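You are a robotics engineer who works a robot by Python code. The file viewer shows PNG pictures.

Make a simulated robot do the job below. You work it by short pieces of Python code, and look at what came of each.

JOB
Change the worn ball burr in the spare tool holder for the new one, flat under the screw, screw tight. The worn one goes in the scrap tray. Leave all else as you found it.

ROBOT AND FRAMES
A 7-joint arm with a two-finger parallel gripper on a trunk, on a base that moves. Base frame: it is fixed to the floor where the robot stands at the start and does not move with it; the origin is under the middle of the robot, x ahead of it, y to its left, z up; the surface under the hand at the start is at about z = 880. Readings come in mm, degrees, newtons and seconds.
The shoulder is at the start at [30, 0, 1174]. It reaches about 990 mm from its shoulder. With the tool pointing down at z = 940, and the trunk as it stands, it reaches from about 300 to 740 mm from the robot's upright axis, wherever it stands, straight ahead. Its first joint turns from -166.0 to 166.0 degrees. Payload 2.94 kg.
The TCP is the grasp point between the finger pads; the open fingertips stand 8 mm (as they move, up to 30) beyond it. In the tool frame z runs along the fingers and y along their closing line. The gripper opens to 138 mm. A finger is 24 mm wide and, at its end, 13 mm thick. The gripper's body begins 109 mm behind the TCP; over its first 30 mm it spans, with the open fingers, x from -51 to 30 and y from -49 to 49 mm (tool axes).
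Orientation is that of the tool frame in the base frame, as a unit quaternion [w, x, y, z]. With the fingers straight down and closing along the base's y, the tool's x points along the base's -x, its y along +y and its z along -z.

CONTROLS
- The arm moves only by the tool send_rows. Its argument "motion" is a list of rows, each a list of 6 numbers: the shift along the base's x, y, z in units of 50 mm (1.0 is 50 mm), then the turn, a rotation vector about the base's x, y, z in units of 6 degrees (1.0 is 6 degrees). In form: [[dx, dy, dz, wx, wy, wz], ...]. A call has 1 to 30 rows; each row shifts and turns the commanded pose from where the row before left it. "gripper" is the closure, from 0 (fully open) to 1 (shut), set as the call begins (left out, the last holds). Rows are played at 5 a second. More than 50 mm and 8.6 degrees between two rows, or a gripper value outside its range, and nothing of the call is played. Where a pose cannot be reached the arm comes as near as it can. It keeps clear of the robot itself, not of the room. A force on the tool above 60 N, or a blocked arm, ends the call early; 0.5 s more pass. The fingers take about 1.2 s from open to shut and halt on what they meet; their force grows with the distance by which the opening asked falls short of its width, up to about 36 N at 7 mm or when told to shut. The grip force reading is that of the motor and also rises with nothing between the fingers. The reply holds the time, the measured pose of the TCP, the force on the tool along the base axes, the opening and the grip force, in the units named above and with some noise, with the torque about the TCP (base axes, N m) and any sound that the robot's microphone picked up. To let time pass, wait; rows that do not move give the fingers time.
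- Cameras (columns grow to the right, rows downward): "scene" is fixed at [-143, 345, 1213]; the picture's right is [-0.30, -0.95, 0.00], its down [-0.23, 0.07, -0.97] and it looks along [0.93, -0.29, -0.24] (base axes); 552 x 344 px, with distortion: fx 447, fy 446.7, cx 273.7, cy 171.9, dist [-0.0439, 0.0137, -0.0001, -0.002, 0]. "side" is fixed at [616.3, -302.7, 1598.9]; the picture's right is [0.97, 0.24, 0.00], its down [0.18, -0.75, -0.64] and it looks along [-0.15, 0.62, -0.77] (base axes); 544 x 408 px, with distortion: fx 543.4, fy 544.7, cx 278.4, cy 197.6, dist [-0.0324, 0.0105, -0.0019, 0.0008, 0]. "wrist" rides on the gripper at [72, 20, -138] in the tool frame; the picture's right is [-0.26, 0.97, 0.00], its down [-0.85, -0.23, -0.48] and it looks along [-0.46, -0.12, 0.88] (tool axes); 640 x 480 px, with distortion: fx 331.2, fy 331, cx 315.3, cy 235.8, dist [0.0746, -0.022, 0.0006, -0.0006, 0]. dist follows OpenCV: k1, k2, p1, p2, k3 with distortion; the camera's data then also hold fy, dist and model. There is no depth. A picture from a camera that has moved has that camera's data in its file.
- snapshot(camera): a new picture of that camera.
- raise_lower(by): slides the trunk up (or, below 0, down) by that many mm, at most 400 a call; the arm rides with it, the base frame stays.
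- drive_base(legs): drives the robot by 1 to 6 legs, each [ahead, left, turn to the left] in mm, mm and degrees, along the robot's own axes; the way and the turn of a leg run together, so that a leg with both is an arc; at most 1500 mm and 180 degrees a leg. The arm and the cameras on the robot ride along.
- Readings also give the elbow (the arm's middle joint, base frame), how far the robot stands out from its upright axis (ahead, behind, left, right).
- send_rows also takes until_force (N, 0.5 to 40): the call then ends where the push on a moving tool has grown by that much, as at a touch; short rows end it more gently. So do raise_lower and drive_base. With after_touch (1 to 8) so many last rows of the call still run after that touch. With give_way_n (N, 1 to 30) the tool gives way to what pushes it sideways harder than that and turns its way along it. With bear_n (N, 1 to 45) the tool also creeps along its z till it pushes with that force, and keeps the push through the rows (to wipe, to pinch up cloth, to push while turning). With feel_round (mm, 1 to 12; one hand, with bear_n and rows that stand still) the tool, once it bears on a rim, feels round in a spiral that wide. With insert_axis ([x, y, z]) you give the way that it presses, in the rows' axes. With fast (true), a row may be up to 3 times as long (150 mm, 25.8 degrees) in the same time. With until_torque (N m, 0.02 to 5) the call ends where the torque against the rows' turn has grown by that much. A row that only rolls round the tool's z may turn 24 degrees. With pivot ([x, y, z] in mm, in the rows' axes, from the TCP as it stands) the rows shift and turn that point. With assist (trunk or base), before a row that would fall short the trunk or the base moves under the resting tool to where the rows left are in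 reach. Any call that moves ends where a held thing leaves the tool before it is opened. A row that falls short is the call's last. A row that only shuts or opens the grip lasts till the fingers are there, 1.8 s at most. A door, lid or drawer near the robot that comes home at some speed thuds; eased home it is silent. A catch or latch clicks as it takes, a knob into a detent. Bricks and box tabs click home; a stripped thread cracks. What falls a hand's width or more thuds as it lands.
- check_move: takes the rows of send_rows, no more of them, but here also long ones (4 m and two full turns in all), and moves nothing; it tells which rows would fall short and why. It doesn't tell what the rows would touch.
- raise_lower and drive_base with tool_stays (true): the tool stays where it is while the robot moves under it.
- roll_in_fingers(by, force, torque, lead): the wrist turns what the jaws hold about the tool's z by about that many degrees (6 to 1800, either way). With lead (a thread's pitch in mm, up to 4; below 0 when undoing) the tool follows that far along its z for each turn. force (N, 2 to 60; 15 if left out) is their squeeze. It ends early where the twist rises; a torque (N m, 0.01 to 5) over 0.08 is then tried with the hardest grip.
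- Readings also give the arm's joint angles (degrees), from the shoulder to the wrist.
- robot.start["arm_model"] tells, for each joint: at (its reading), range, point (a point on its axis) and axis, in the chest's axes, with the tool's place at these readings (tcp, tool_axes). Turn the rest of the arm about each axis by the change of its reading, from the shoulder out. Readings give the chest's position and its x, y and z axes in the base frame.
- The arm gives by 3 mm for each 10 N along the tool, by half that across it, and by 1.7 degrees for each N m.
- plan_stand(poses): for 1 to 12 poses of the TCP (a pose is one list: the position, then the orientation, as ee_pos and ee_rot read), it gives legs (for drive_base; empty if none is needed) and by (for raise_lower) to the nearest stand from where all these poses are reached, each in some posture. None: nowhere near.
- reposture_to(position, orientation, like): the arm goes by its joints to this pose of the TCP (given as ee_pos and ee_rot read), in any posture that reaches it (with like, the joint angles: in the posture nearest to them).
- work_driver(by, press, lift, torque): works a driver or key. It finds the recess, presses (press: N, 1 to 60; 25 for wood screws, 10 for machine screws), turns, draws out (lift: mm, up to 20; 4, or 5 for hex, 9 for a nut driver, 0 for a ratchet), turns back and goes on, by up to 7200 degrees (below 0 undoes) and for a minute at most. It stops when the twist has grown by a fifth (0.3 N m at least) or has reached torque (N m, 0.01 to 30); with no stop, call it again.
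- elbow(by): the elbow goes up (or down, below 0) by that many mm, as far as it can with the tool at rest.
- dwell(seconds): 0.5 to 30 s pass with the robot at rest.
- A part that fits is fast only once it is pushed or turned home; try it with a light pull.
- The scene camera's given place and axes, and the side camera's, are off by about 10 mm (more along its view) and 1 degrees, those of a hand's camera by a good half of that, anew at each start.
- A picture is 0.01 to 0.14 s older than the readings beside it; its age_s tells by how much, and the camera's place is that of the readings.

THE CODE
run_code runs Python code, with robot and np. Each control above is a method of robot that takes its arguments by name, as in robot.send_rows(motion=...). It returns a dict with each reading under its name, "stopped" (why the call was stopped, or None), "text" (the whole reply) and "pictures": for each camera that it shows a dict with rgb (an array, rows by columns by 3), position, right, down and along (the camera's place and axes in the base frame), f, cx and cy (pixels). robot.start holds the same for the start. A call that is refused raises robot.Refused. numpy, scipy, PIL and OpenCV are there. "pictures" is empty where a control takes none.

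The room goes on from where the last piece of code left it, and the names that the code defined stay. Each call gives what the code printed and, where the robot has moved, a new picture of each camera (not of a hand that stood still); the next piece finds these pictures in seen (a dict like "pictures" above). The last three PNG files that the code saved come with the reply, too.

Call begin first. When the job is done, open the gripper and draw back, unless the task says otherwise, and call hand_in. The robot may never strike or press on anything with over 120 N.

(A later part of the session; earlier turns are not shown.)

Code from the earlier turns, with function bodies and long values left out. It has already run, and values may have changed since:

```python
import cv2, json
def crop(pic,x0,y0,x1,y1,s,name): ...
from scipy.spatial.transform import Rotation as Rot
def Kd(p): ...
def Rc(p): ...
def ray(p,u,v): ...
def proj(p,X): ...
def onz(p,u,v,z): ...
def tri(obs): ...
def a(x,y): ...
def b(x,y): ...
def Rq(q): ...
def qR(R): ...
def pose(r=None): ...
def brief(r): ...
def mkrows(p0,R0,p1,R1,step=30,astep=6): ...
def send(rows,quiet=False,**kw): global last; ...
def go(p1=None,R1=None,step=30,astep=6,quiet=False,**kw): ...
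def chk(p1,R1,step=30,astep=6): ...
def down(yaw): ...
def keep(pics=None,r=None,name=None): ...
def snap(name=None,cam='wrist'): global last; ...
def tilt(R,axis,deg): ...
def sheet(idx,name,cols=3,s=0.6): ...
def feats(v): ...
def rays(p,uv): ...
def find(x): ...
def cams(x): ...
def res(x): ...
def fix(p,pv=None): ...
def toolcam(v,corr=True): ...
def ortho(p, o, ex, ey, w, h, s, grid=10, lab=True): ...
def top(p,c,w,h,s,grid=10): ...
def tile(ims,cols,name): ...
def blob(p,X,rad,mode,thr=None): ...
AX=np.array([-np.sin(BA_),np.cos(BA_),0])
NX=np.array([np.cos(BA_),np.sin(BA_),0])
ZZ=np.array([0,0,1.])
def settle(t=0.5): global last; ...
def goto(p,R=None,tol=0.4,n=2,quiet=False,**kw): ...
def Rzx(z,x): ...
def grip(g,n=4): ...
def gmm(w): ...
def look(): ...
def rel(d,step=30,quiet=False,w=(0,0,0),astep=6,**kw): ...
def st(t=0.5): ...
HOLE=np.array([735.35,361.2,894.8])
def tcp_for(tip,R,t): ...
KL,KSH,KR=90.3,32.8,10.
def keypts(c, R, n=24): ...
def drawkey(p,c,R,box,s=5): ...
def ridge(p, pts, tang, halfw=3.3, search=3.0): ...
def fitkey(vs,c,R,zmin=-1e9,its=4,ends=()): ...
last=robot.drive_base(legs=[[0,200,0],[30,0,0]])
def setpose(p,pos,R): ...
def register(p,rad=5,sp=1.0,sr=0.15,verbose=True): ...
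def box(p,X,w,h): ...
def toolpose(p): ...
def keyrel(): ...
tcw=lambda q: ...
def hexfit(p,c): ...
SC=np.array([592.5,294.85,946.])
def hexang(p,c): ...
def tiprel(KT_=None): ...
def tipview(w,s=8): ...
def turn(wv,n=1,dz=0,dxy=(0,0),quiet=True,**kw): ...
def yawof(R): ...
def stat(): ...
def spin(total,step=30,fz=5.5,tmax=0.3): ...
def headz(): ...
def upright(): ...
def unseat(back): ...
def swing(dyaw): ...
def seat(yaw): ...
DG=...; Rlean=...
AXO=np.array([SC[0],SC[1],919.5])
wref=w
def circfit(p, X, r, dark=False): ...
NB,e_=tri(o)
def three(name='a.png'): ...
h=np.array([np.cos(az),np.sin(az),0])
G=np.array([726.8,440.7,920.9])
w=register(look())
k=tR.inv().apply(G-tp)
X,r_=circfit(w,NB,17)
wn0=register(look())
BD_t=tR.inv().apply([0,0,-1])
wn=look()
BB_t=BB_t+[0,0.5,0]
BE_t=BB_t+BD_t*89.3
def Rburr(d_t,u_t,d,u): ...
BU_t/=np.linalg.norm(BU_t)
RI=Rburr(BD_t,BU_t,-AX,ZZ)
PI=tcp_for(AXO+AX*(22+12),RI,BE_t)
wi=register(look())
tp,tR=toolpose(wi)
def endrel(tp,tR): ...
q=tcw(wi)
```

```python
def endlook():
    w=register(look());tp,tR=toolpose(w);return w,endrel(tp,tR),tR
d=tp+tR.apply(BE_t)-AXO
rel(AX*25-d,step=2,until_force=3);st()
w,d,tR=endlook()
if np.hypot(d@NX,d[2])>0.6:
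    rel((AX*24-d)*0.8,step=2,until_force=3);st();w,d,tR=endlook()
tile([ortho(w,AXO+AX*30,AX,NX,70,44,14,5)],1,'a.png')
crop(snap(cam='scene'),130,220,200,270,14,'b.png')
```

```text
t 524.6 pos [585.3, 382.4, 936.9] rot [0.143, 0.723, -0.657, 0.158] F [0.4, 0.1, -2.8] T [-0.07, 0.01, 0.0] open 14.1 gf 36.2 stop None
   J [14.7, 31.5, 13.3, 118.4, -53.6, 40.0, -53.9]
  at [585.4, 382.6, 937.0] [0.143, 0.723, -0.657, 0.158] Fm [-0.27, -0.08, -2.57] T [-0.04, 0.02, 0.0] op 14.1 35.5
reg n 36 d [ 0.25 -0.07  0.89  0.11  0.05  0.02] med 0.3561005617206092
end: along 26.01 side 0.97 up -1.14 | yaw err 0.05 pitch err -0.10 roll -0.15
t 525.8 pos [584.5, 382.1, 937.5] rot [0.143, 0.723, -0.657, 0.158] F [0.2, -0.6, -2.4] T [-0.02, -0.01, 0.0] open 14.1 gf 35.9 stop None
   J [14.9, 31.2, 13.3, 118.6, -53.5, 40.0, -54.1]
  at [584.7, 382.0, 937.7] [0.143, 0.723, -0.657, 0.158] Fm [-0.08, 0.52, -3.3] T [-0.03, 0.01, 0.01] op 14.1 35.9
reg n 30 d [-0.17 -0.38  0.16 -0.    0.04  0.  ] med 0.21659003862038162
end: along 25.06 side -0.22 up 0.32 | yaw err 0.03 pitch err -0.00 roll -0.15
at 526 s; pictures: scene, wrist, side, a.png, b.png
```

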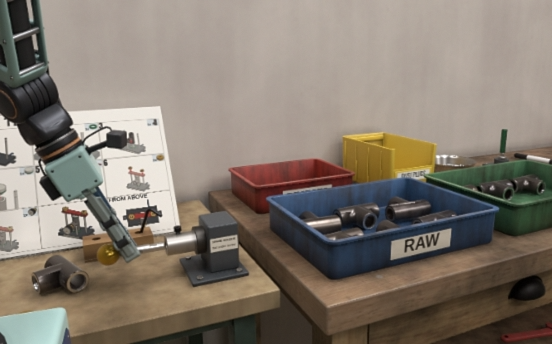

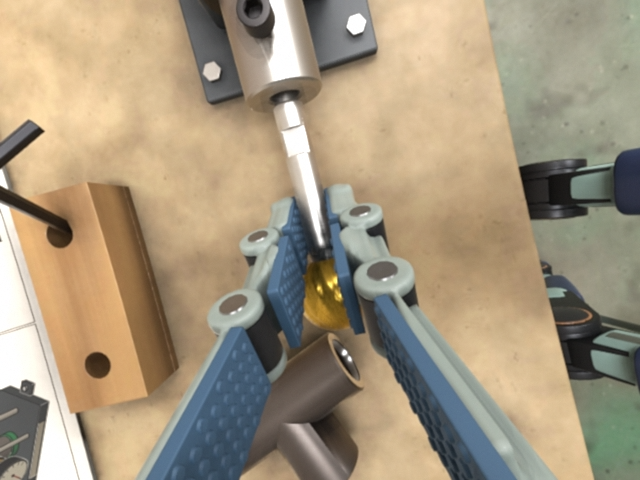

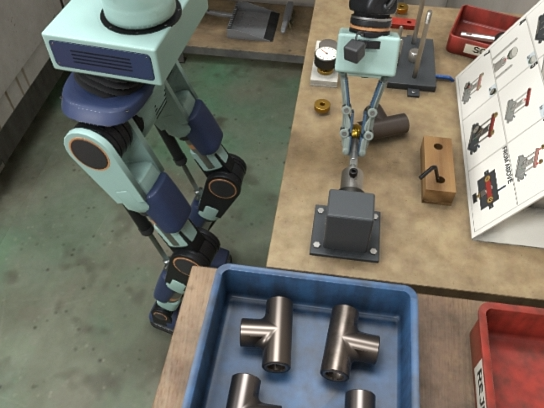

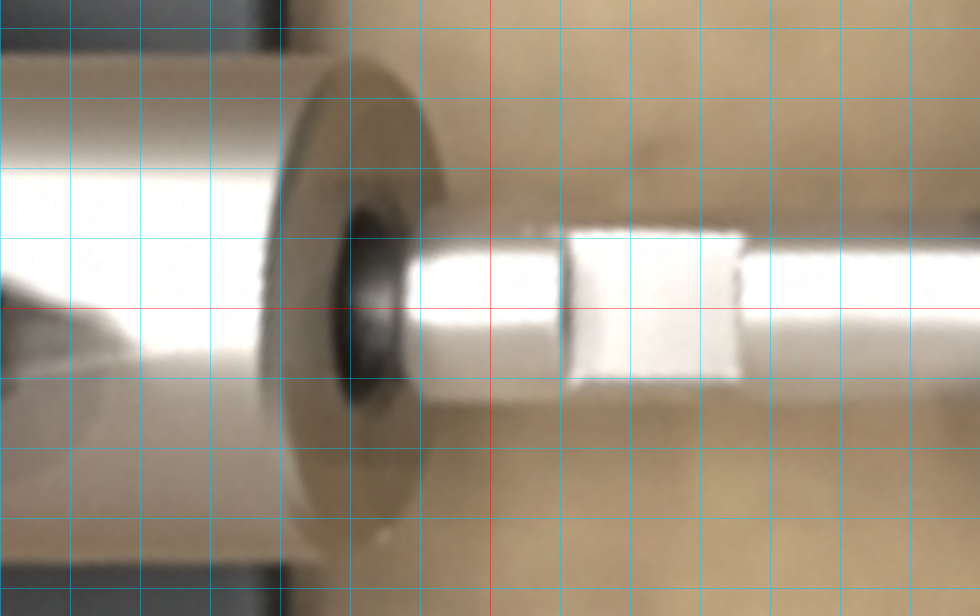

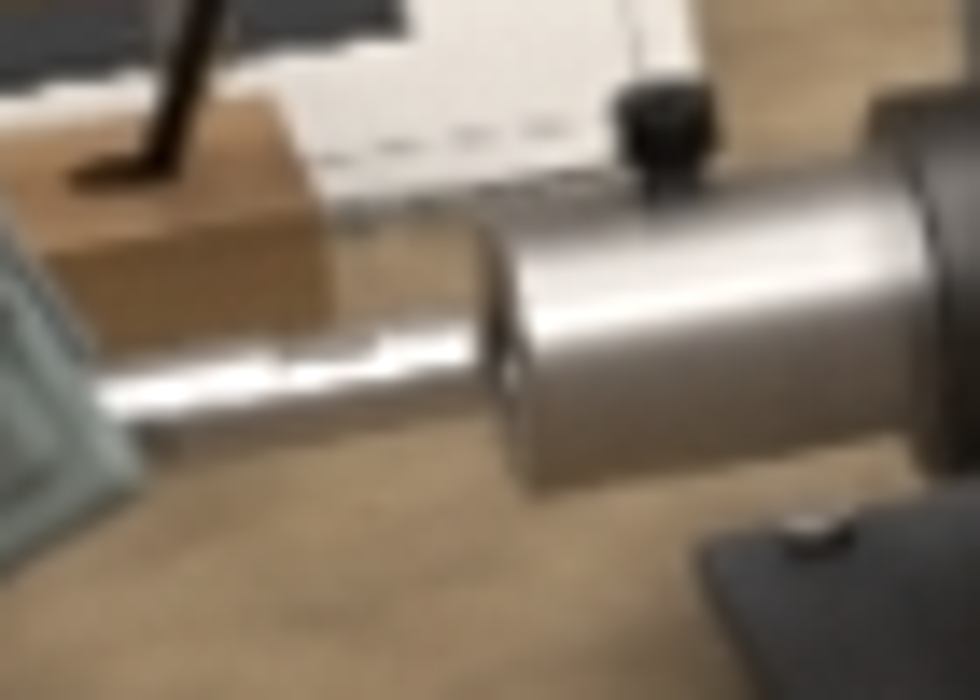

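```python
p0,R0=pose()
send([list(map(float,np.r_[0,0,0,AX*1.5/6]))]*2,pivot=list(map(float,R0.apply(BE_t))),quiet=True);st()
w,d,tR=endlook()
if np.hypot(d@NX,d[2])>0.6:
    rel((AX*(d@AX-1)-d)*0.7,step=2,until_force=3);st();w,d,tR=endlook()
rel(-AX*14,step=1,until_force=6);st()
w,d,tR=endlook()
tile([ortho(w,AXO+AX*30,AX,NX,70,44,14,5)],1,'a.png')
```

```text
at [584.9, 382.5, 937.8] [0.161, 0.727, -0.652, 0.141] Fm [-0.28, -0.01, -2.99] T [-0.03, -0.02, -0.02] op 14.1 35.6
reg n 29 d [-0.34  1.02 -0.32  0.03 -0.04 -0.03] med 0.23963636616321082
end: along 25.04 side 0.13 up -0.21 | yaw err 0.08 pitch err -0.05 roll 2.96
t 530.9 pos [585.4, 370.6, 938.2] rot [0.161, 0.728, -0.652, 0.14] F [0.5, 0.9, -3.2] T [0.03, -0.02, -0.02] open 14.1 gf 36.4 stop None
   J [16.8, 32.8, 14.0, 115.5, -50.9, 43.2, -59.7]
  at [585.9, 370.5, 937.8] [0.164, 0.725, -0.654, 0.141] Fm [1.03, 0.48, -4.03] T [0.09, -0.03, 0.12] op 14.1 35.5
reg n 29 d [-0.39 -0.6   0.38 -0.03  0.03 -0.06] med 0.27343276815395257
end: along 11.82 side -0.24 up 0.39 | yaw err -0.27 pitch err 0.17 roll 3.04
at 531 s; pictures: scene, wrist, side, a.png
```

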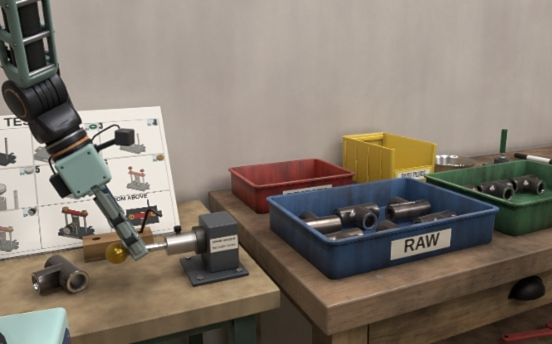

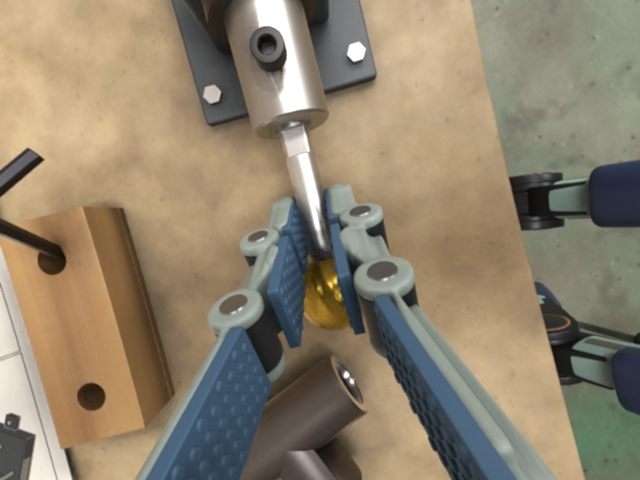

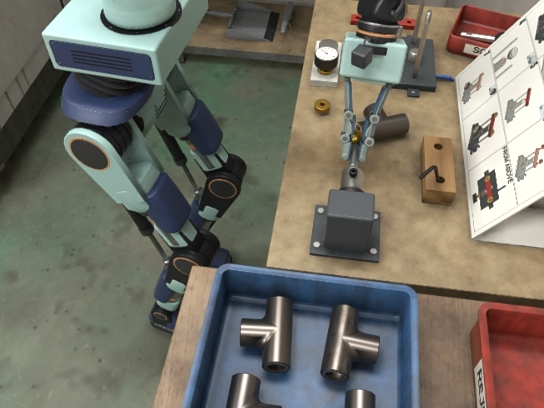

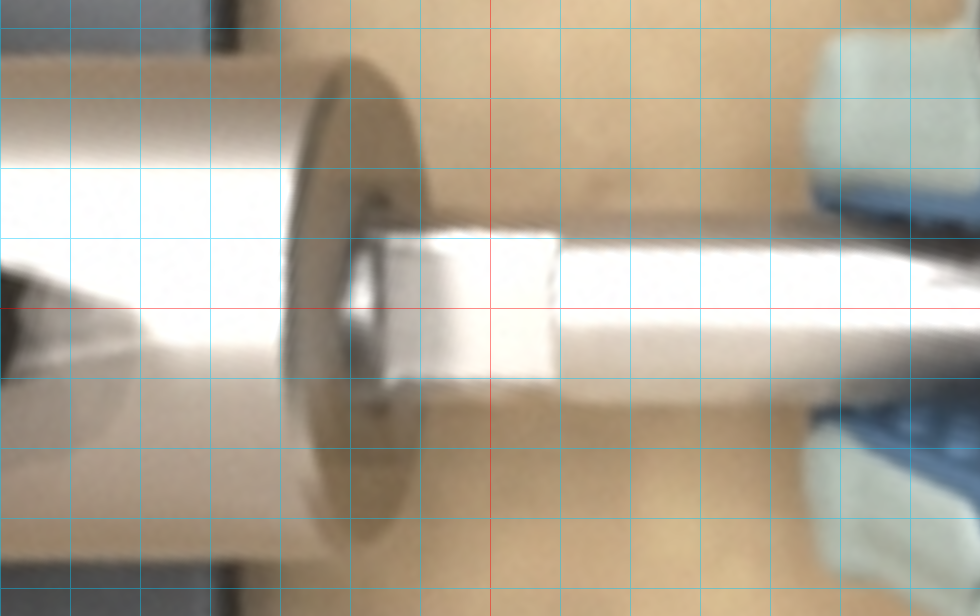

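```python
def relieve(k=0.15):
    F_=np.array(last['mean force'])+[0,0,2.75];F_-=AX*(F_@AX);return np.clip(F_*k,-0.6,0.6)
r=rel(-AX*12+relieve(),step=1,until_force=7);st();w,d,tR=endlook()
if not r['stopped']:
    r=rel(-AX*12+relieve(),step=1,until_force=7);st();w,d,tR=endlook()
if not r['stopped']:
    r=rel(-AX*10+relieve(),step=0.6,until_force=7);st();w,d,tR=endlook()
tile([ortho(w,AXO+AX*30,AX,NX,110,44,10,5)],1,'a.png')
crop(snap(cam='scene'),110,210,200,275,12,'b.png')
```

```text
t 534.4 pos [588.5, 357.6, 937.5] rot [0.164, 0.725, -0.654, 0.14] F [-1.0, 0.4, -2.8] T [0.0, 0.02, 0.0] open 14.1 gf 36.2 stop None
   J [17.6, 33.4, 13.4, 114.5, -51.1, 43.2, -60.6]
  at [588.6, 357.4, 937.5] [0.164, 0.725, -0.654, 0.14] Fm [-0.49, 0.25, -3.4] T [-0.02, 0.01, 0.02] op 14.1 35.8
reg n 27 d [-0.22  0.82 -0.29 -0.03 -0.05 -0.1 ] med 0.23044802879110193
end: along -0.12 side 0.13 up 0.36 | yaw err -0.27 pitch err 0.12 roll 3.07
t 537.7 pos [589.7, 345.3, 937.7] rot [0.165, 0.725, -0.655, 0.139] F [-1.9, -0.4, -2.7] T [-0.03, 0.07, -0.07] open 14.1 gf 36.1 stop None
   J [18.7, 33.7, 13.1, 113.8, -51.0, 43.0, -62.1]
  at [589.7, 345.3, 937.7] [0.165, 0.725, -0.655, 0.139] Fm [-2.39, 0.2, -3.39] T [-0.01, 0.07, -0.08] op 14.1 35.6
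reg n 23 d [ 0.53 -0.12 -0.17 -0.07 -0.04 -0.06] med 0.3025444999327078
end: along -11.57 side 0.04 up 0.23 | yaw err -0.39 pitch err 0.19 roll 3.17
t 541.9 pos [589.3, 340.1, 937.3] rot [0.161, 0.727, -0.652, 0.141] F [0.8, 6.5, -3.6] T [0.01, -0.02, 0.06] open 14.1 gf 35.7 stop None
   J [19.5, 33.5, 12.8, 114.0, -51.3, 42.2, -63.0]
  at [589.3, 340.1, 937.3] [0.161, 0.727, -0.652, 0.141] Fm [0.38, 6.01, -3.41] T [0.03, 0.02, 0.07] op 14.1 35.4
reg n 27 d [-0.61  1.19  0.67 -0.02  0.05 -0.02] med 0.2684129395759527
end: along -18.06 side -0.22 up 0.13 | yaw err -0.01 pitch err 0.00 roll 3.01
at 542 s; pictures: scene, wrist, side, a.png, b.png
```

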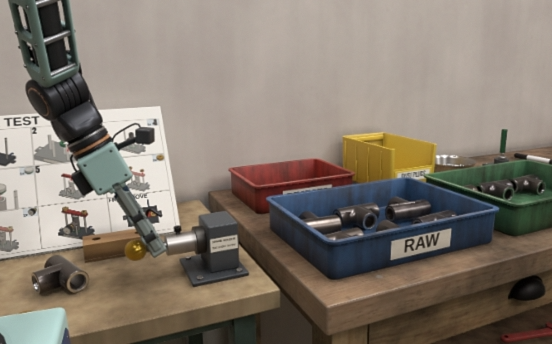

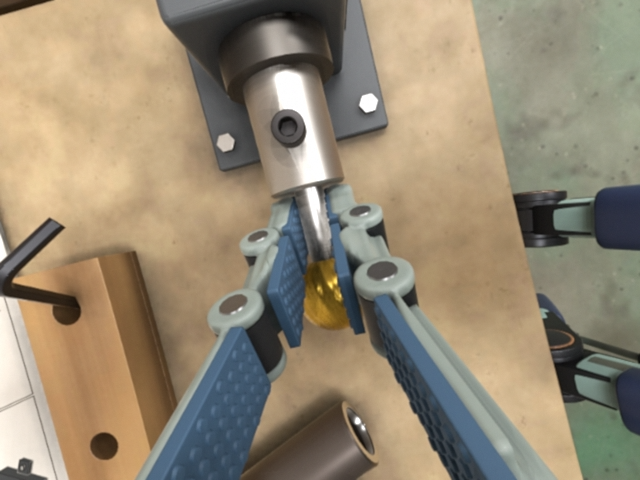

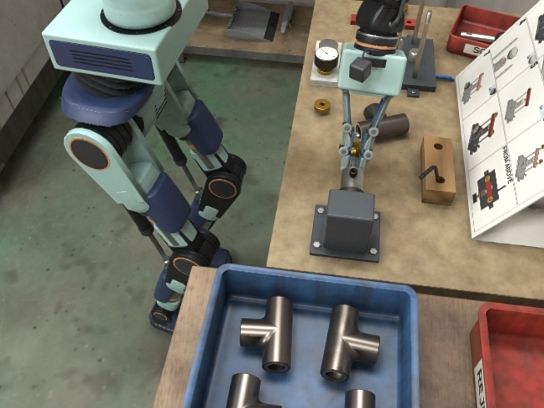

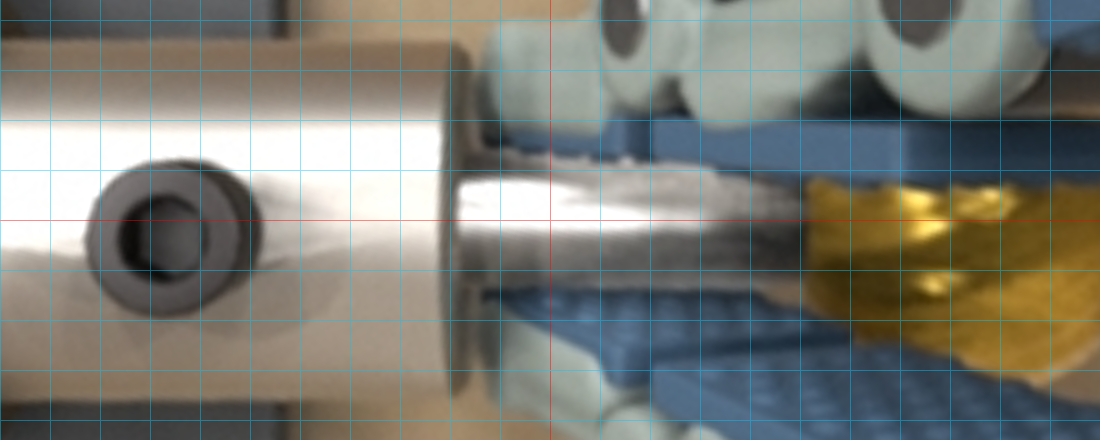

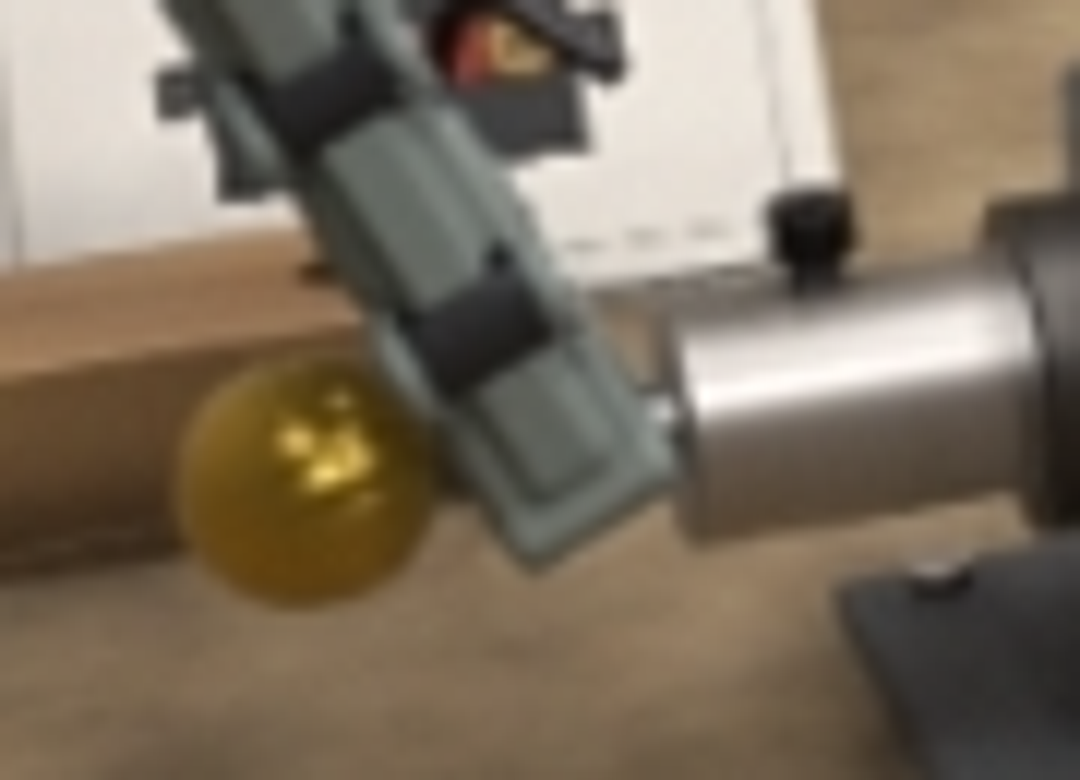

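```python
rel(AX*0.6,quiet=True);st()
wa=look()
grip(gmm(19),3);wb=look()
grip(gmm(46),3);wc=look()
zt=pose()[1].apply([0,0,1])
rel(-zt*50,step=8,until_force=3);st()
wd=register(look())
NBI=AXO+AX*71.5
X,r_=circfit(wd,NBI,17);print((X-AXO)@AX,(X-AXO)@NX,r_)
tile([cv2.resize(q['rgb'][230:340,285:375],None,fx=6,fy=6,interpolation=cv2.INTER_CUBIC) for q in (wa,wb,wc)],3,'a.png')
tile([ortho(wd,AXO+AX*30,AX,NX,150,60,6),ortho(wref,AXO+AX*30,AX,NX,150,60,6)],1,'b.png')
```

```text
at [589.3, 340.1, 937.3] [0.163, 0.727, -0.652, 0.141] Fm [0.19, 4.65, -3.84] T [0.03, -0.01, 0.12] op 14.1 36.2
opening 18.8 gf 0.1 F [0.48, -0.17, -0.29]
opening 45.9 gf 0.1 F [0.18, 0.2, 0.47]
t 549.4 pos [589.8, 358.2, 982.8] rot [0.163, 0.727, -0.652, 0.141] F [-0.2, 0.1, 0.5] T [-0.01, 0.02, 0.02] open 45.9 gf 0.0 stop None
   J [19.6, 28.1, 15.8, 113.6, -46.1, 47.5, -67.2]
  at [589.8, 358.2, 982.8] [0.163, 0.727, -0.652, 0.141] Fm [-0.44, 0.13, 0.01] T [-0.01, -0.03, 0.02] op 45.9 0.1
reg n 51 d [ 0.46  0.91 -0.25 -0.   -0.15 -0.04] med 0.2636415759020565
71.45329079780029 -0.3209205479167747 16.680159367564805
at 550 s; pictures: scene, wrist, side, a.png, b.png
```

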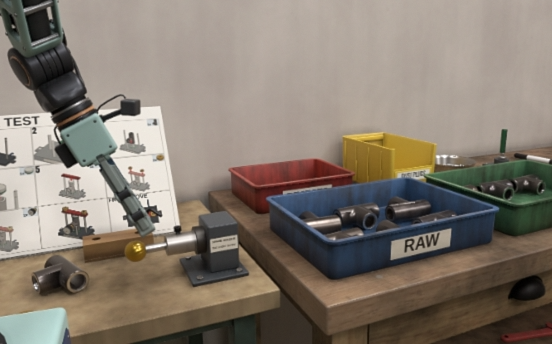

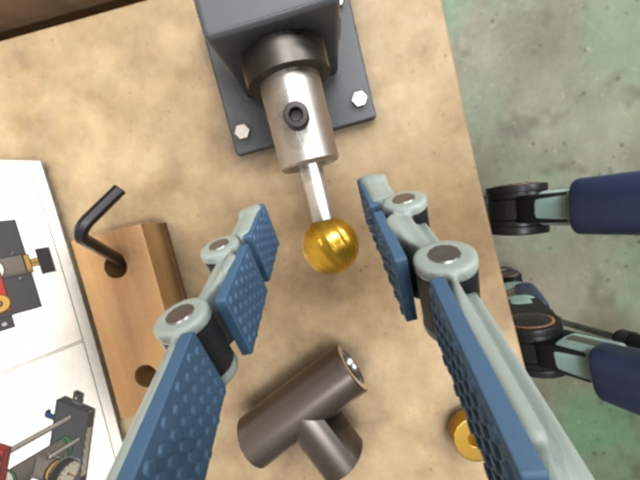

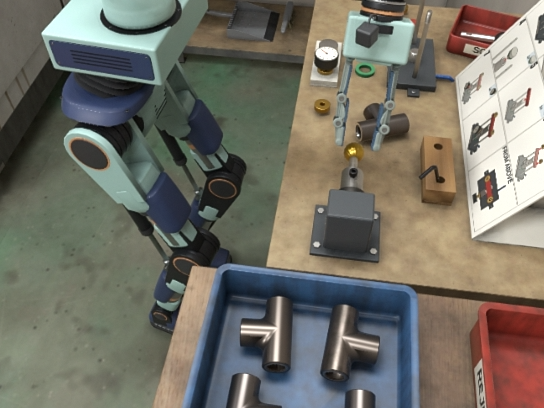

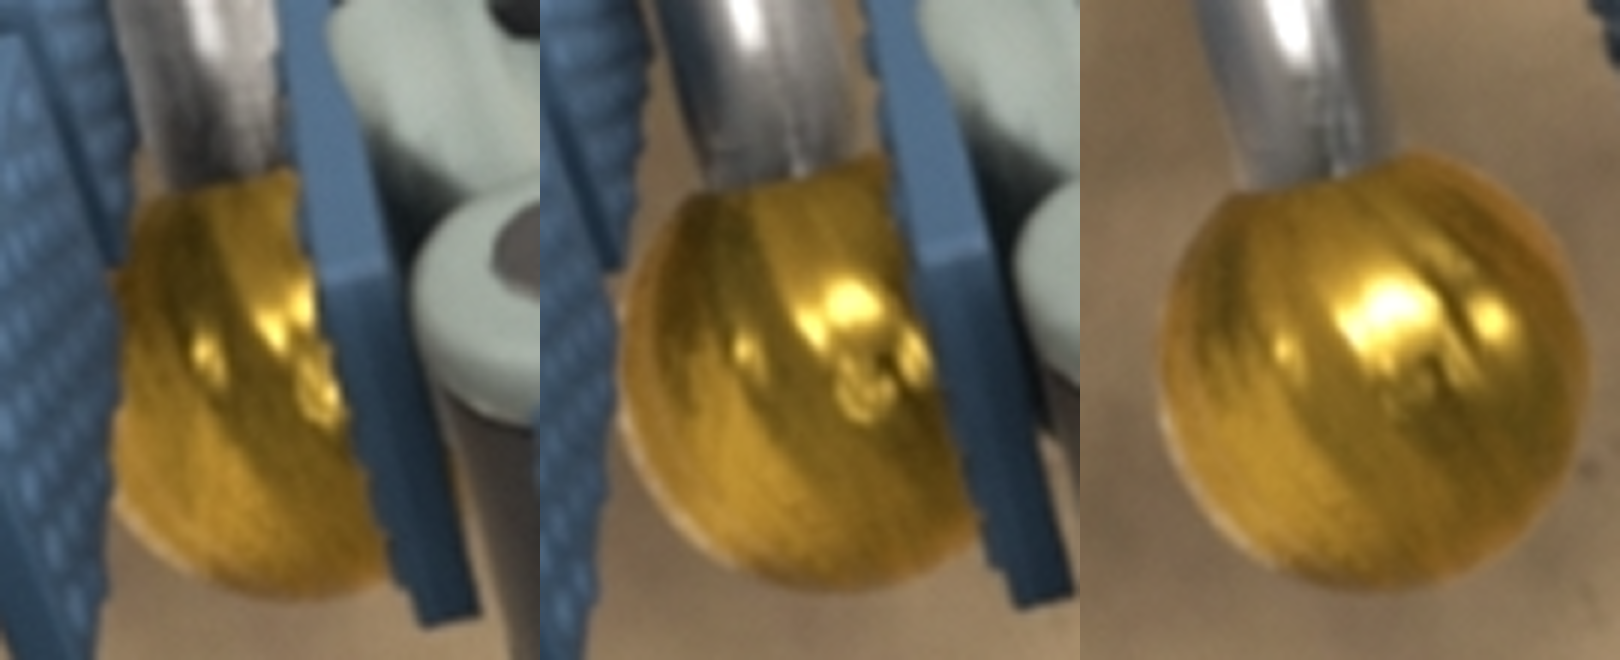

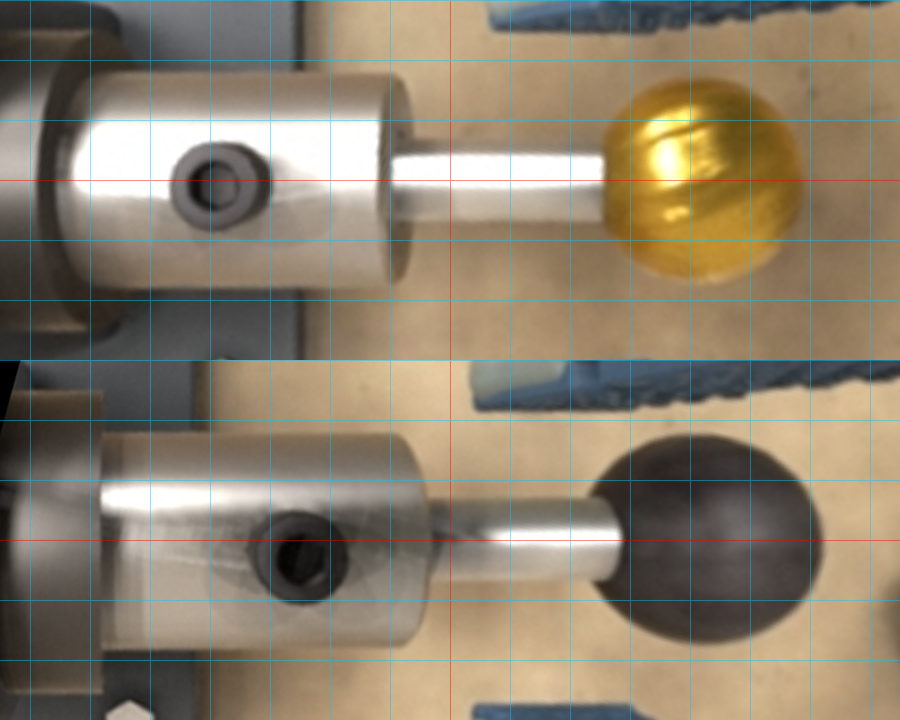

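```python
rel([0,0,60],quiet=True)
kv=[]
go([690,330,1030],down(80),gripper=0.1,astep=6);st();kv.append(register(look()))
go([680,340,1025],down(15),astep=7);st();kv.append(register(look()))
go([700,370,1025],down(-50),astep=7);st();kv.append(register(look()))
go([735,335,1025],down(30),astep=8);st();kv.append(register(look()))
KRw=Rlean(24);KC=HOLE+np.array([0,0,-29])-DG*6-KRw.apply([0,0,KL])
tile([drawkey(p,KC,KRw,box(p,KC+KRw.apply([8,0,20]),150,150),3) for p in kv],4,'a.png')
```

```text
t 552.2 pos [690.8, 332.4, 1032.2] rot [-0.002, -0.643, 0.766, 0.003] F [0.4, -0.7, 1.1] T [-0.01, -0.04, 0.01] open 124.6 gf 0.0 stop None
   J [34.0, 39.5, 22.6, 80.4, -16.0, 63.7, -88.5]
  at [690.5, 331.3, 1032.4] [-0.003, -0.643, 0.766, 0.001] Fm [0.25, 0.5, 0.02] T [0.02, 0.0, 0.0] op 124.6 0.0
reg n 91 d [-0.08  0.41 -0.55  0.1  -0.06  0.  ] med 0.22139874557760209
t 555.1 pos [678.9, 339.3, 1024.1] rot [0.001, -0.13, 0.992, -0.001] F [0.2, 0.3, -0.5] T [0.0, 0.03, -0.01] open 124.6 gf 0.1 stop None
   J [24.6, 36.0, 8.0, 85.3, -5.5, 59.0, -29.9]
  at [678.5, 339.3, 1024.3] [0.001, -0.131, 0.991, -0.001] Fm [-0.21, -0.04, 0.04] T [0.0, -0.01, 0.03] op 124.6 0.0
reg n 143 d [-0.46  0.57 -0.09  0.02 -0.04  0.04] med 0.19350850488149263
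t 557.9 pos [698.3, 370.6, 1026.1] rot [0.0, 0.425, 0.905, -0.002] F [0.5, 0.7, 0.9] T [0.0, 0.01, -0.03] open 124.6 gf 0.2 stop None
   J [11.3, 37.5, -6.5, 82.0, 4.4, 60.7, 32.0]
  at [698.3, 370.6, 1026.2] [0.001, 0.423, 0.906, 0.0] Fm [-0.07, -0.32, 0.25] T [0.04, 0.0, 0.01] op 124.6 0.0
reg n 104 d [-1.59  0.15  0.99 -0.01  0.07  0.06] med 0.27388731613292805
t 561.1 pos [735.2, 334.4, 1023.1] rot [-0.003, -0.259, 0.966, 0.0] F [-1.1, 0.7, 0.8] T [-0.05, -0.01, 0.0] open 124.6 gf 0.0 stop None
   J [23.7, 45.5, 10.4, 68.6, -8.2, 66.9, -42.8]
  at [735.3, 334.2, 1022.9] [-0.003, -0.257, 0.966, -0.001] Fm [0.05, -0.09, 0.02] T [0.01, 0.03, 0.01] op 124.6 0.1
reg n 134 d [-1.36  0.1  -0.04 -0.01 -0.03  0.01] med 0.2524489202738778
at 562 s; pictures: scene, wrist, side, a.png
```

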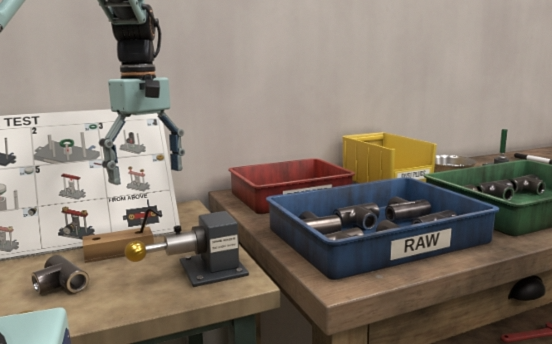

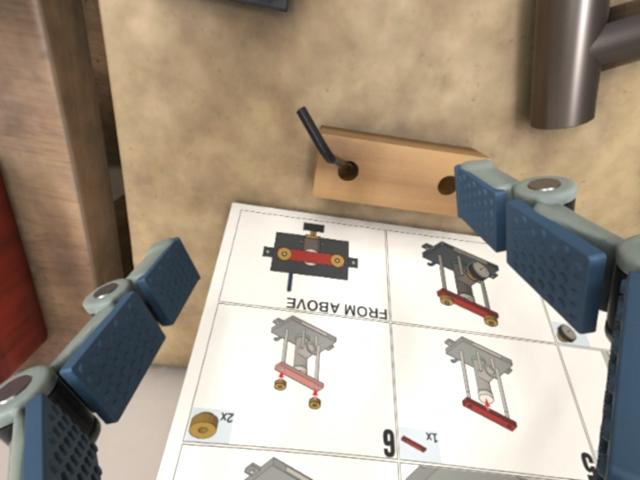

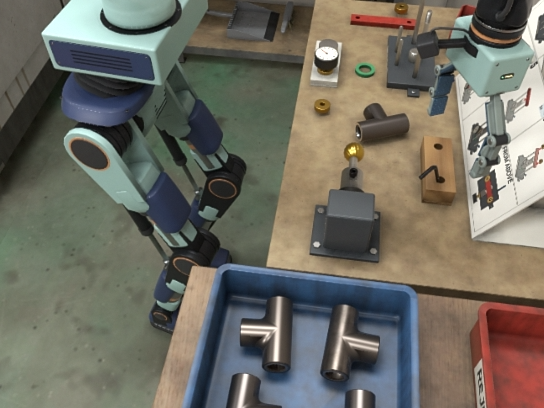

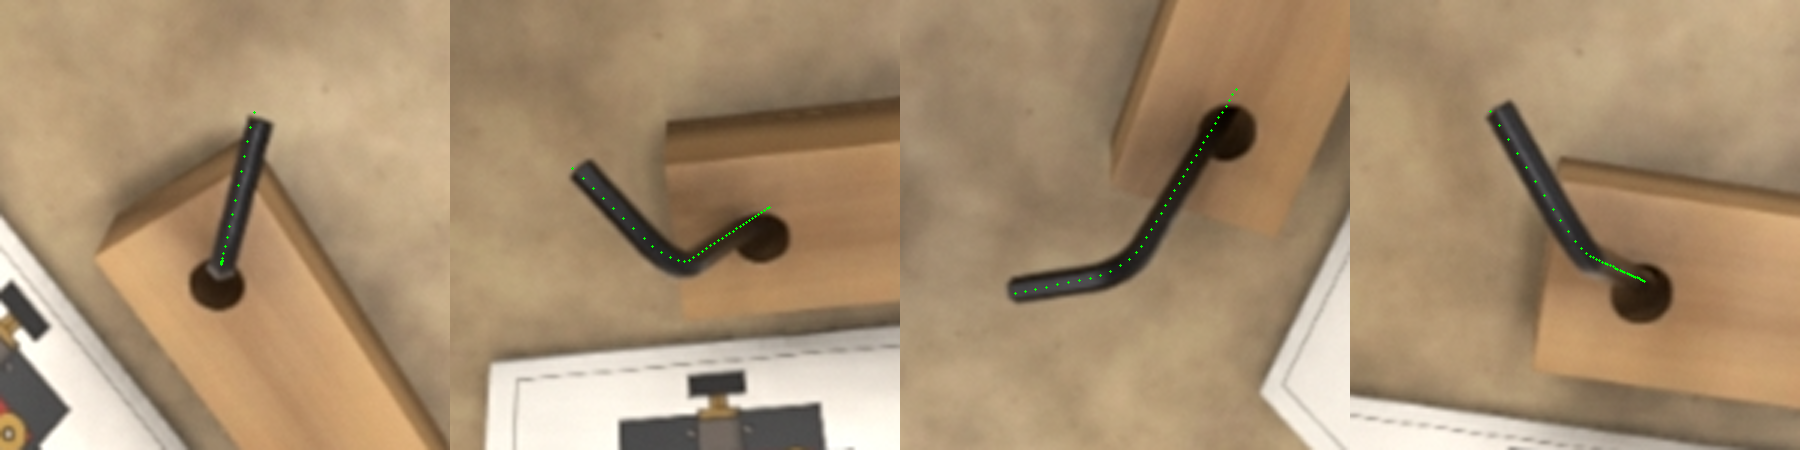

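```python
KC,KRw=fitkey(kv,KC,KRw,zmin=898)
print(KC,KRw.as_matrix().T,'tip',KC+KRw.apply([0,0,KL]))
KG=np.array([-8.3,0,6.])
RG=KRw;PG=KC-RG.apply(KG);kz=RG.apply([0,0,1])
go(PG-kz*70,RG,gripper=gmm(32),astep=5);st()
w,k,tR=keyrel()
rel(tR.apply(k-KG-[0,0,30]),w=(RG*tR.inv()).as_rotvec(degrees=True),step=6,until_force=3);st()
w,k,tR=keyrel()
rel(tR.apply(k-KG),w=(RG*tR.inv()).as_rotvec(degrees=True),step=5,until_force=3);st()
w2,k,tR=keyrel()
tile([drawkey(q,KC,KRw,(220,110,420,330),4) for q in (w,w2)],2,'a.png')
```

```text
n 72 med res 0.08442875310820966
[715.79 337.69 950.14] [[-0.61 -0.67 -0.41]
 [-0.75  0.66  0.02]
 [ 0.26  0.32 -0.91]] tip [739.2  366.98 867.99]
t 563.4 pos [692.4, 307.4, 1018.2] rot [0.189, -0.4, 0.891, 0.097] F [-0.3, 0.1, 0.0] T [-0.04, 0.0, 0.0] open 32.6 gf 0.1 stop None
   J [52.9, 41.7, 30.1, 86.3, 6.0, 52.3, -81.7]
  at [692.1, 307.1, 1018.0] [0.189, -0.4, 0.892, 0.097] Fm [-0.08, -0.09, 0.15] T [-0.01, 0.02, 0.02] op 32.6 0.1
reg n 40 d [-1.42 -0.5   0.25 -0.04 -0.03 -0.03] med 0.20277826790487552
key corner in tool [-7.78 -0.62 77.34] [-0.03 -0.04  0.2 ] tcp [ 690.53  307.83 1017.31]
t 566.0 pos [702.5, 322.8, 977.7] rot [0.188, -0.401, 0.891, 0.097] F [-0.3, 0.2, -0.5] T [-0.01, 0.0, 0.0] open 32.6 gf 0.0 stop None
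   J [50.5, 45.2, 29.2, 87.2, 5.1, 47.6, -81.0]
  at [702.5, 322.7, 977.8] [0.188, -0.4, 0.892, 0.097] Fm [0.15, -0.07, -0.26] T [0.01, 0.0, -0.01] op 32.6 0.0
reg n 49 d [-0.81 -0.35 -0.8  -0.01 -0.01  0.06] med 0.23576868237424264
key corner in tool [-7.82 -1.1  35.43] [ 0.03 -0.11  0.21] tcp [701.07 321.67 979.2 ]
t 568.2 pos [709.4, 330.1, 951.4] rot [0.19, -0.397, 0.893, 0.099] F [0.2, 0.1, 0.4] T [-0.03, -0.01, 0.01] open 32.6 gf 0.0 stop None
   J [49.3, 48.1, 28.7, 87.2, 4.9, 44.4, -80.9]
  at [709.3, 330.1, 951.5] [0.19, -0.397, 0.893, 0.099] Fm [0.02, 0.32, 0.02] T [0.01, 0.0, 0.03] op 32.6 0.1
reg n 43 d [-1.26 -0.57  0.32 -0.03  0.05 -0.05] med 0.3288309116467616
key corner in tool [-9.83 -0.36  6.71] [-0.03  0.2  -0.16] tcp [707.74 329.15 952.14]
at 569 s; pictures: scene, wrist, side, a.png
```

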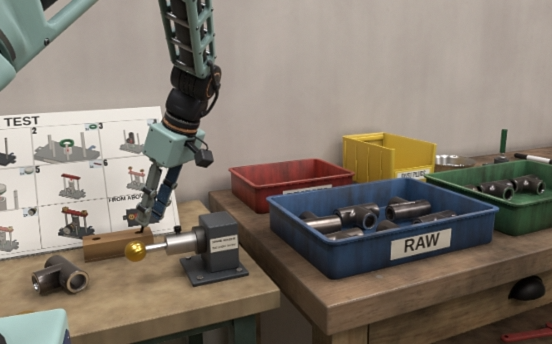

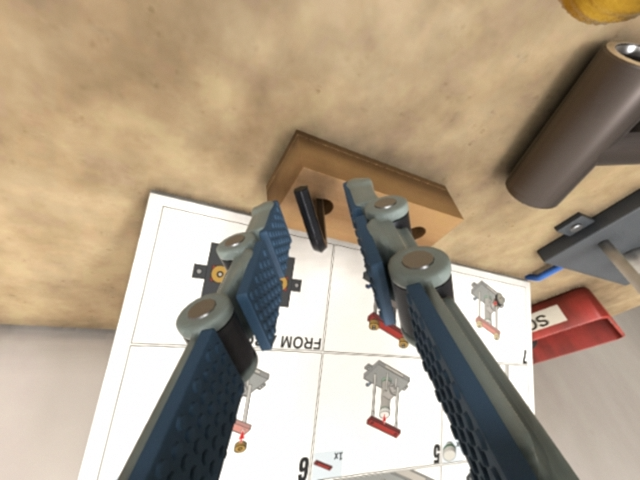

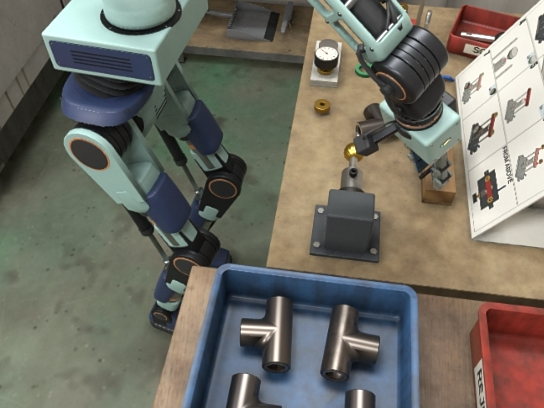

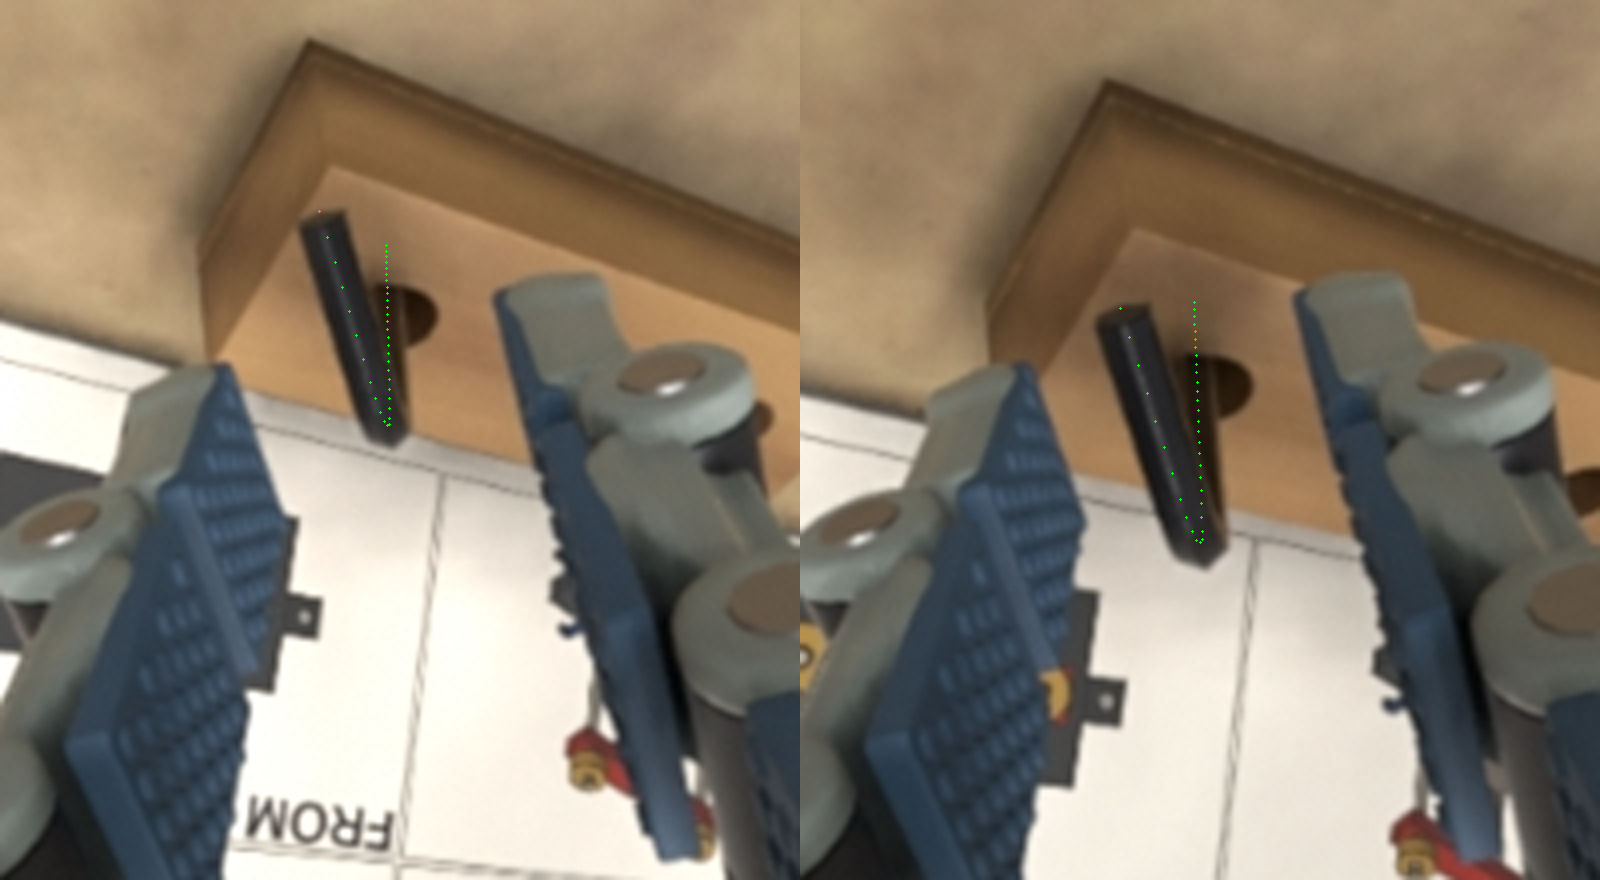

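```python
rel(tR.apply(k-[-8,0,5.5]),quiet=True);st()
w2,k,tR=keyrel()
if abs(k[0]+8)>1.2:
    rel(tR.apply(k-[-8,0,5.5])*0.7,quiet=True);st();w2,k,tR=keyrel()
grip(gmm(12),3);grip(1.0,5);st()
w2,k,tR=keyrel();KGa=k.copy()
rel(-kz*14-DG*1.5,step=2,until_force=5);st()
rel([0,0,45],step=6,until_force=5);st()
go([650,330,1085],down(65.7),astep=5);st()
w=look()
tile([drawkey(tcw(w),KGa,Rot.identity(),(260,150,380,270),8)],1,'a.png')
```

```text
at [712.8, 330.1, 949.9] [0.19, -0.397, 0.893, 0.097] Fm [0.11, -0.26, -0.1] T [-0.02, -0.01, -0.02] op 32.6 0.1
reg n 43 d [-0.94  0.28  0.77 -0.01  0.05  0.09] med 0.3005118410681433
key corner in tool [-7.85  0.82  4.85] [-0.01  0.18 -0.15] tcp [710.32 330.3  951.25]
opening 12.4 gf 0.1 F [-0.11, -0.19, 0.01]
opening 6.1 gf 35.2 F [-0.15, 0.45, 0.43]
  at [712.8, 330.2, 949.9] [0.19, -0.397, 0.893, 0.097] Fm [0.23, 0.67, 0.17] T [0.04, -0.04, 0.02] op 6.1 35.5
reg n 36 d [-0.99  0.26  0.62  0.01 -0.    0.1 ] med 0.33311994840440207
key corner in tool [-7.74  0.76  4.79] [-0.04  0.24 -0.11] tcp [710.36 330.43 951.23]
t 575.7 pos [709.5, 327.8, 962.5] rot [0.19, -0.397, 0.893, 0.097] F [0.8, -0.2, -0.3] T [-0.01, 0.0, 0.0] open 6.1 gf 35.0 stop None
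   J [49.5, 47.1, 28.9, 86.8, 5.0, 45.8, -80.6]
  at [709.4, 327.8, 962.4] [0.189, -0.397, 0.893, 0.099] Fm [0.22, 0.23, -0.12] T [-0.01, -0.01, 0.02] op 6.1 34.9
t 578.5 pos [709.1, 327.8, 1009.3] rot [0.189, -0.397, 0.893, 0.099] F [0.0, 0.6, -0.9] T [0.01, 0.0, 0.02] open 6.1 gf 35.0 stop None
   J [49.9, 42.9, 29.7, 85.8, 5.8, 50.6, -79.2]
  at [709.1, 327.8, 1009.1] [0.189, -0.397, 0.893, 0.099] Fm [-0.49, 0.11, 0.03] T [-0.02, 0.0, -0.01] op 6.1 34.9
t 580.9 pos [651.1, 329.0, 1083.6] rot [0.002, -0.539, 0.842, 0.001] F [0.6, -0.1, -0.9] T [0.02, 0.02, 0.04] open 6.1 gf 35.0 stop None
   J [38.3, 30.4, 24.0, 86.4, -12.7, 65.9, -77.1]
  at [651.2, 329.2, 1083.6] [0.002, -0.539, 0.842, 0.001] Fm [0.01, -0.31, -0.43] T [-0.04, 0.0, 0.0] op 6.1 34.9
at 581 s; pictures: scene, wrist, side, a.png
```

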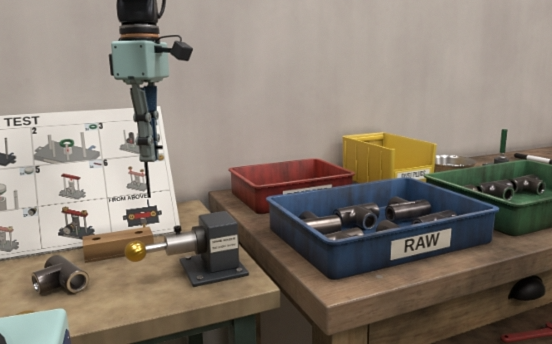

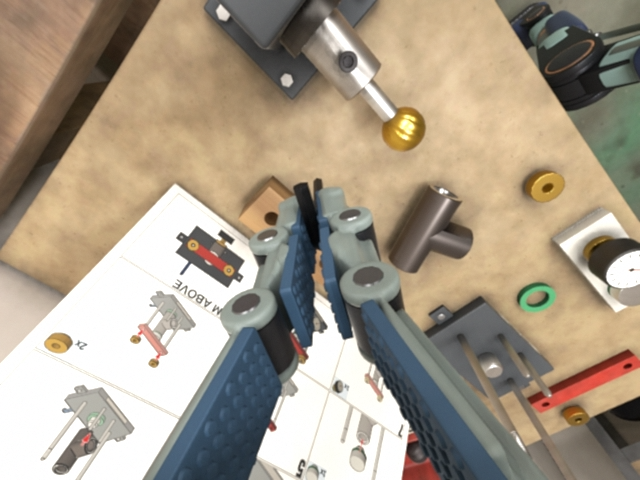

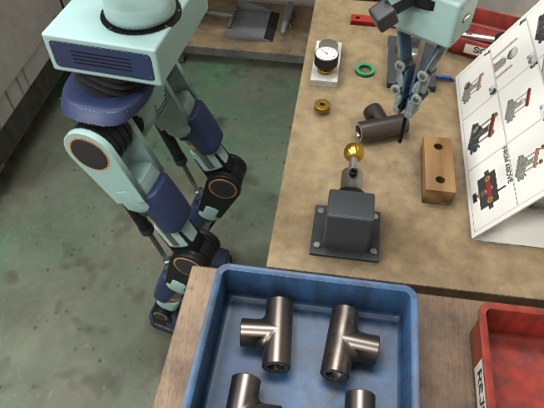

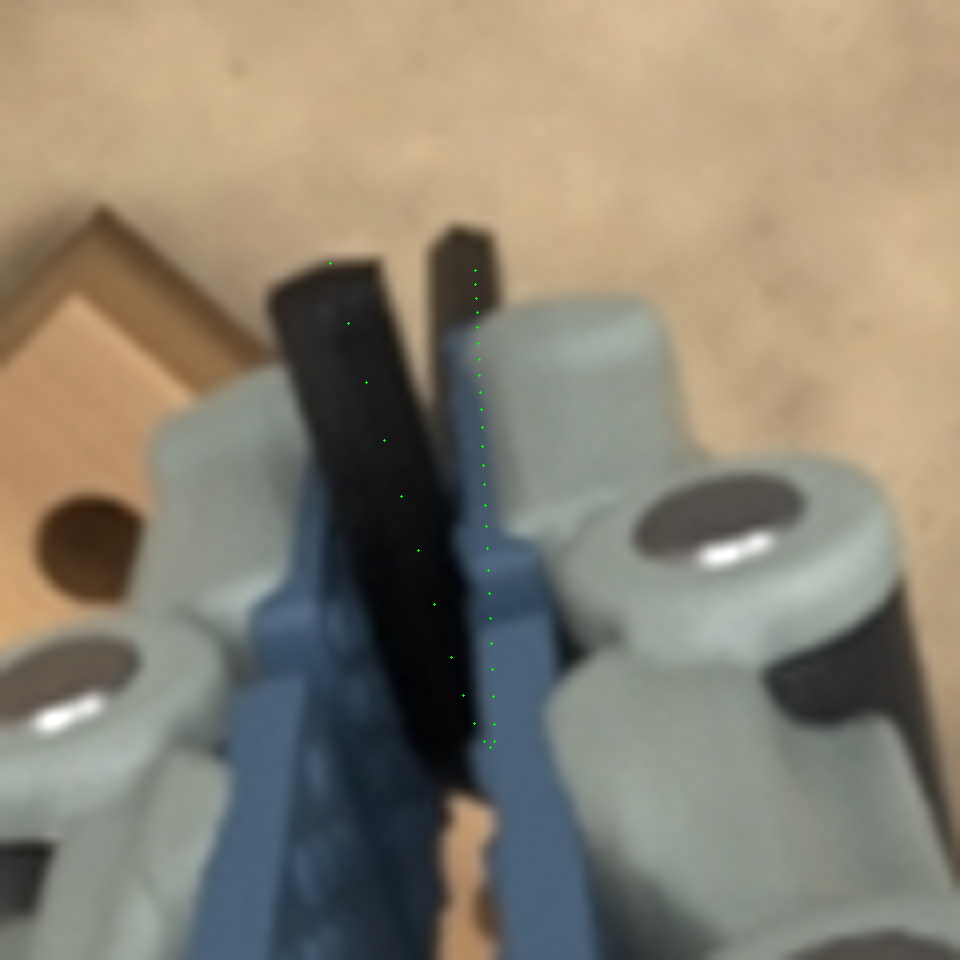

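```python
KT=onz(tcw(w),317.7,181.3,95.1);print(KT)
R=down(125.7);go(tcp_for(SC+[0,0,30],R,KT),R,astep=7);st()
w,t,tR=tiprel()
rel(SC+[0,0,10]-t,step=5,until_force=3,quiet=True);stat()
d,w2=seat(125.7);print(d)
tile([tipview(w2)],1,'a.png')
```

```text
[-6.17  0.32 95.1 ]
t 583.7 pos [595.4, 288.9, 1073.3] rot [-0.002, 0.891, -0.454, 0.002] F [-0.2, 1.1, 0.1] T [-0.03, 0.0, 0.04] open 6.1 gf 34.7 stop None
   J [54.7, 27.9, 35.8, 95.9, -18.0, 61.8, -139.2]
  at [596.2, 289.3, 1072.5] [-0.002, 0.891, -0.455, 0.002] Fm [0.37, -0.15, -0.54] T [0.0, -0.03, -0.02] op 6.1 34.9
reg n 70 d [-0.45 -0.23 -0.31 -0.12  0.04  0.02] med 0.2534179284639322
tip-screw [-0.82  0.12 30.94] tilt [0.33 0.  ] yaw 125.83461901055861
yaw 126.0 tip [ 1.7  -1.27  8.68] tilt [0.41 0.05] F [-0.03 -0.28 -0.34] Ttip [ 0.02  0.03 -0.  ] op 6.1 34.5 J7 -138.2
reg n 65 d [ 0.5   1.36 -0.94 -0.07  0.03 -0.07] med 0.27062118102973187
tip-screw [0.91 0.25 9.39] tilt [ 0.31 -0.01] yaw 125.84599981597896
reg n 57 d [ 0.02  0.64 -0.99 -0.07  0.02  0.07] med 0.2777455257295145
tip-screw [-0.5  -0.49  6.05] tilt [-0.24  0.23] yaw 125.85841818492423
reg n 55 d [-0.12  0.64 -0.08  0.01 -0.07 -0.04] med 0.1846093760902363
tip-screw [-0.34  0.94  4.46] tilt [ 0.18 -0.44] yaw 125.82382284931431
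yaw 126.0 tip [ 1.56 -1.51  5.13] tilt [-0.15  0.21] F [ 0.32 -0.14  0.07] Ttip [ 0.02  0.03 -0.03] op 6.1 35.1 J7 -138.0
reg n 55 d [-0.17  0.7   0.32 -0.02 -0.05  0.04] med 0.2191724603008396
tip-screw [0.81 0.16 4.67] tilt [-0.19  0.18] yaw 125.85170966512528
yaw 125.8 tip [-0.12 -1.8  -0.97] tilt [-0.15  0.21] F [-0.62 -0.62  6.41] Ttip [ 0.06  0.   -0.02] op 6.1 35.5 J7 -137.9
reg n 54 d [ 0.63  0.94 -0.67  0.01 -0.09 -0.08] med 0.2606444534581698
tip-screw [ 0.02 -0.53 -0.37] tilt [-0.14  0.24] yaw 125.74510048279207
seated -3.291504517439307
-3.291504517439307
at 596 s; pictures: scene, wrist, side, a.png
```

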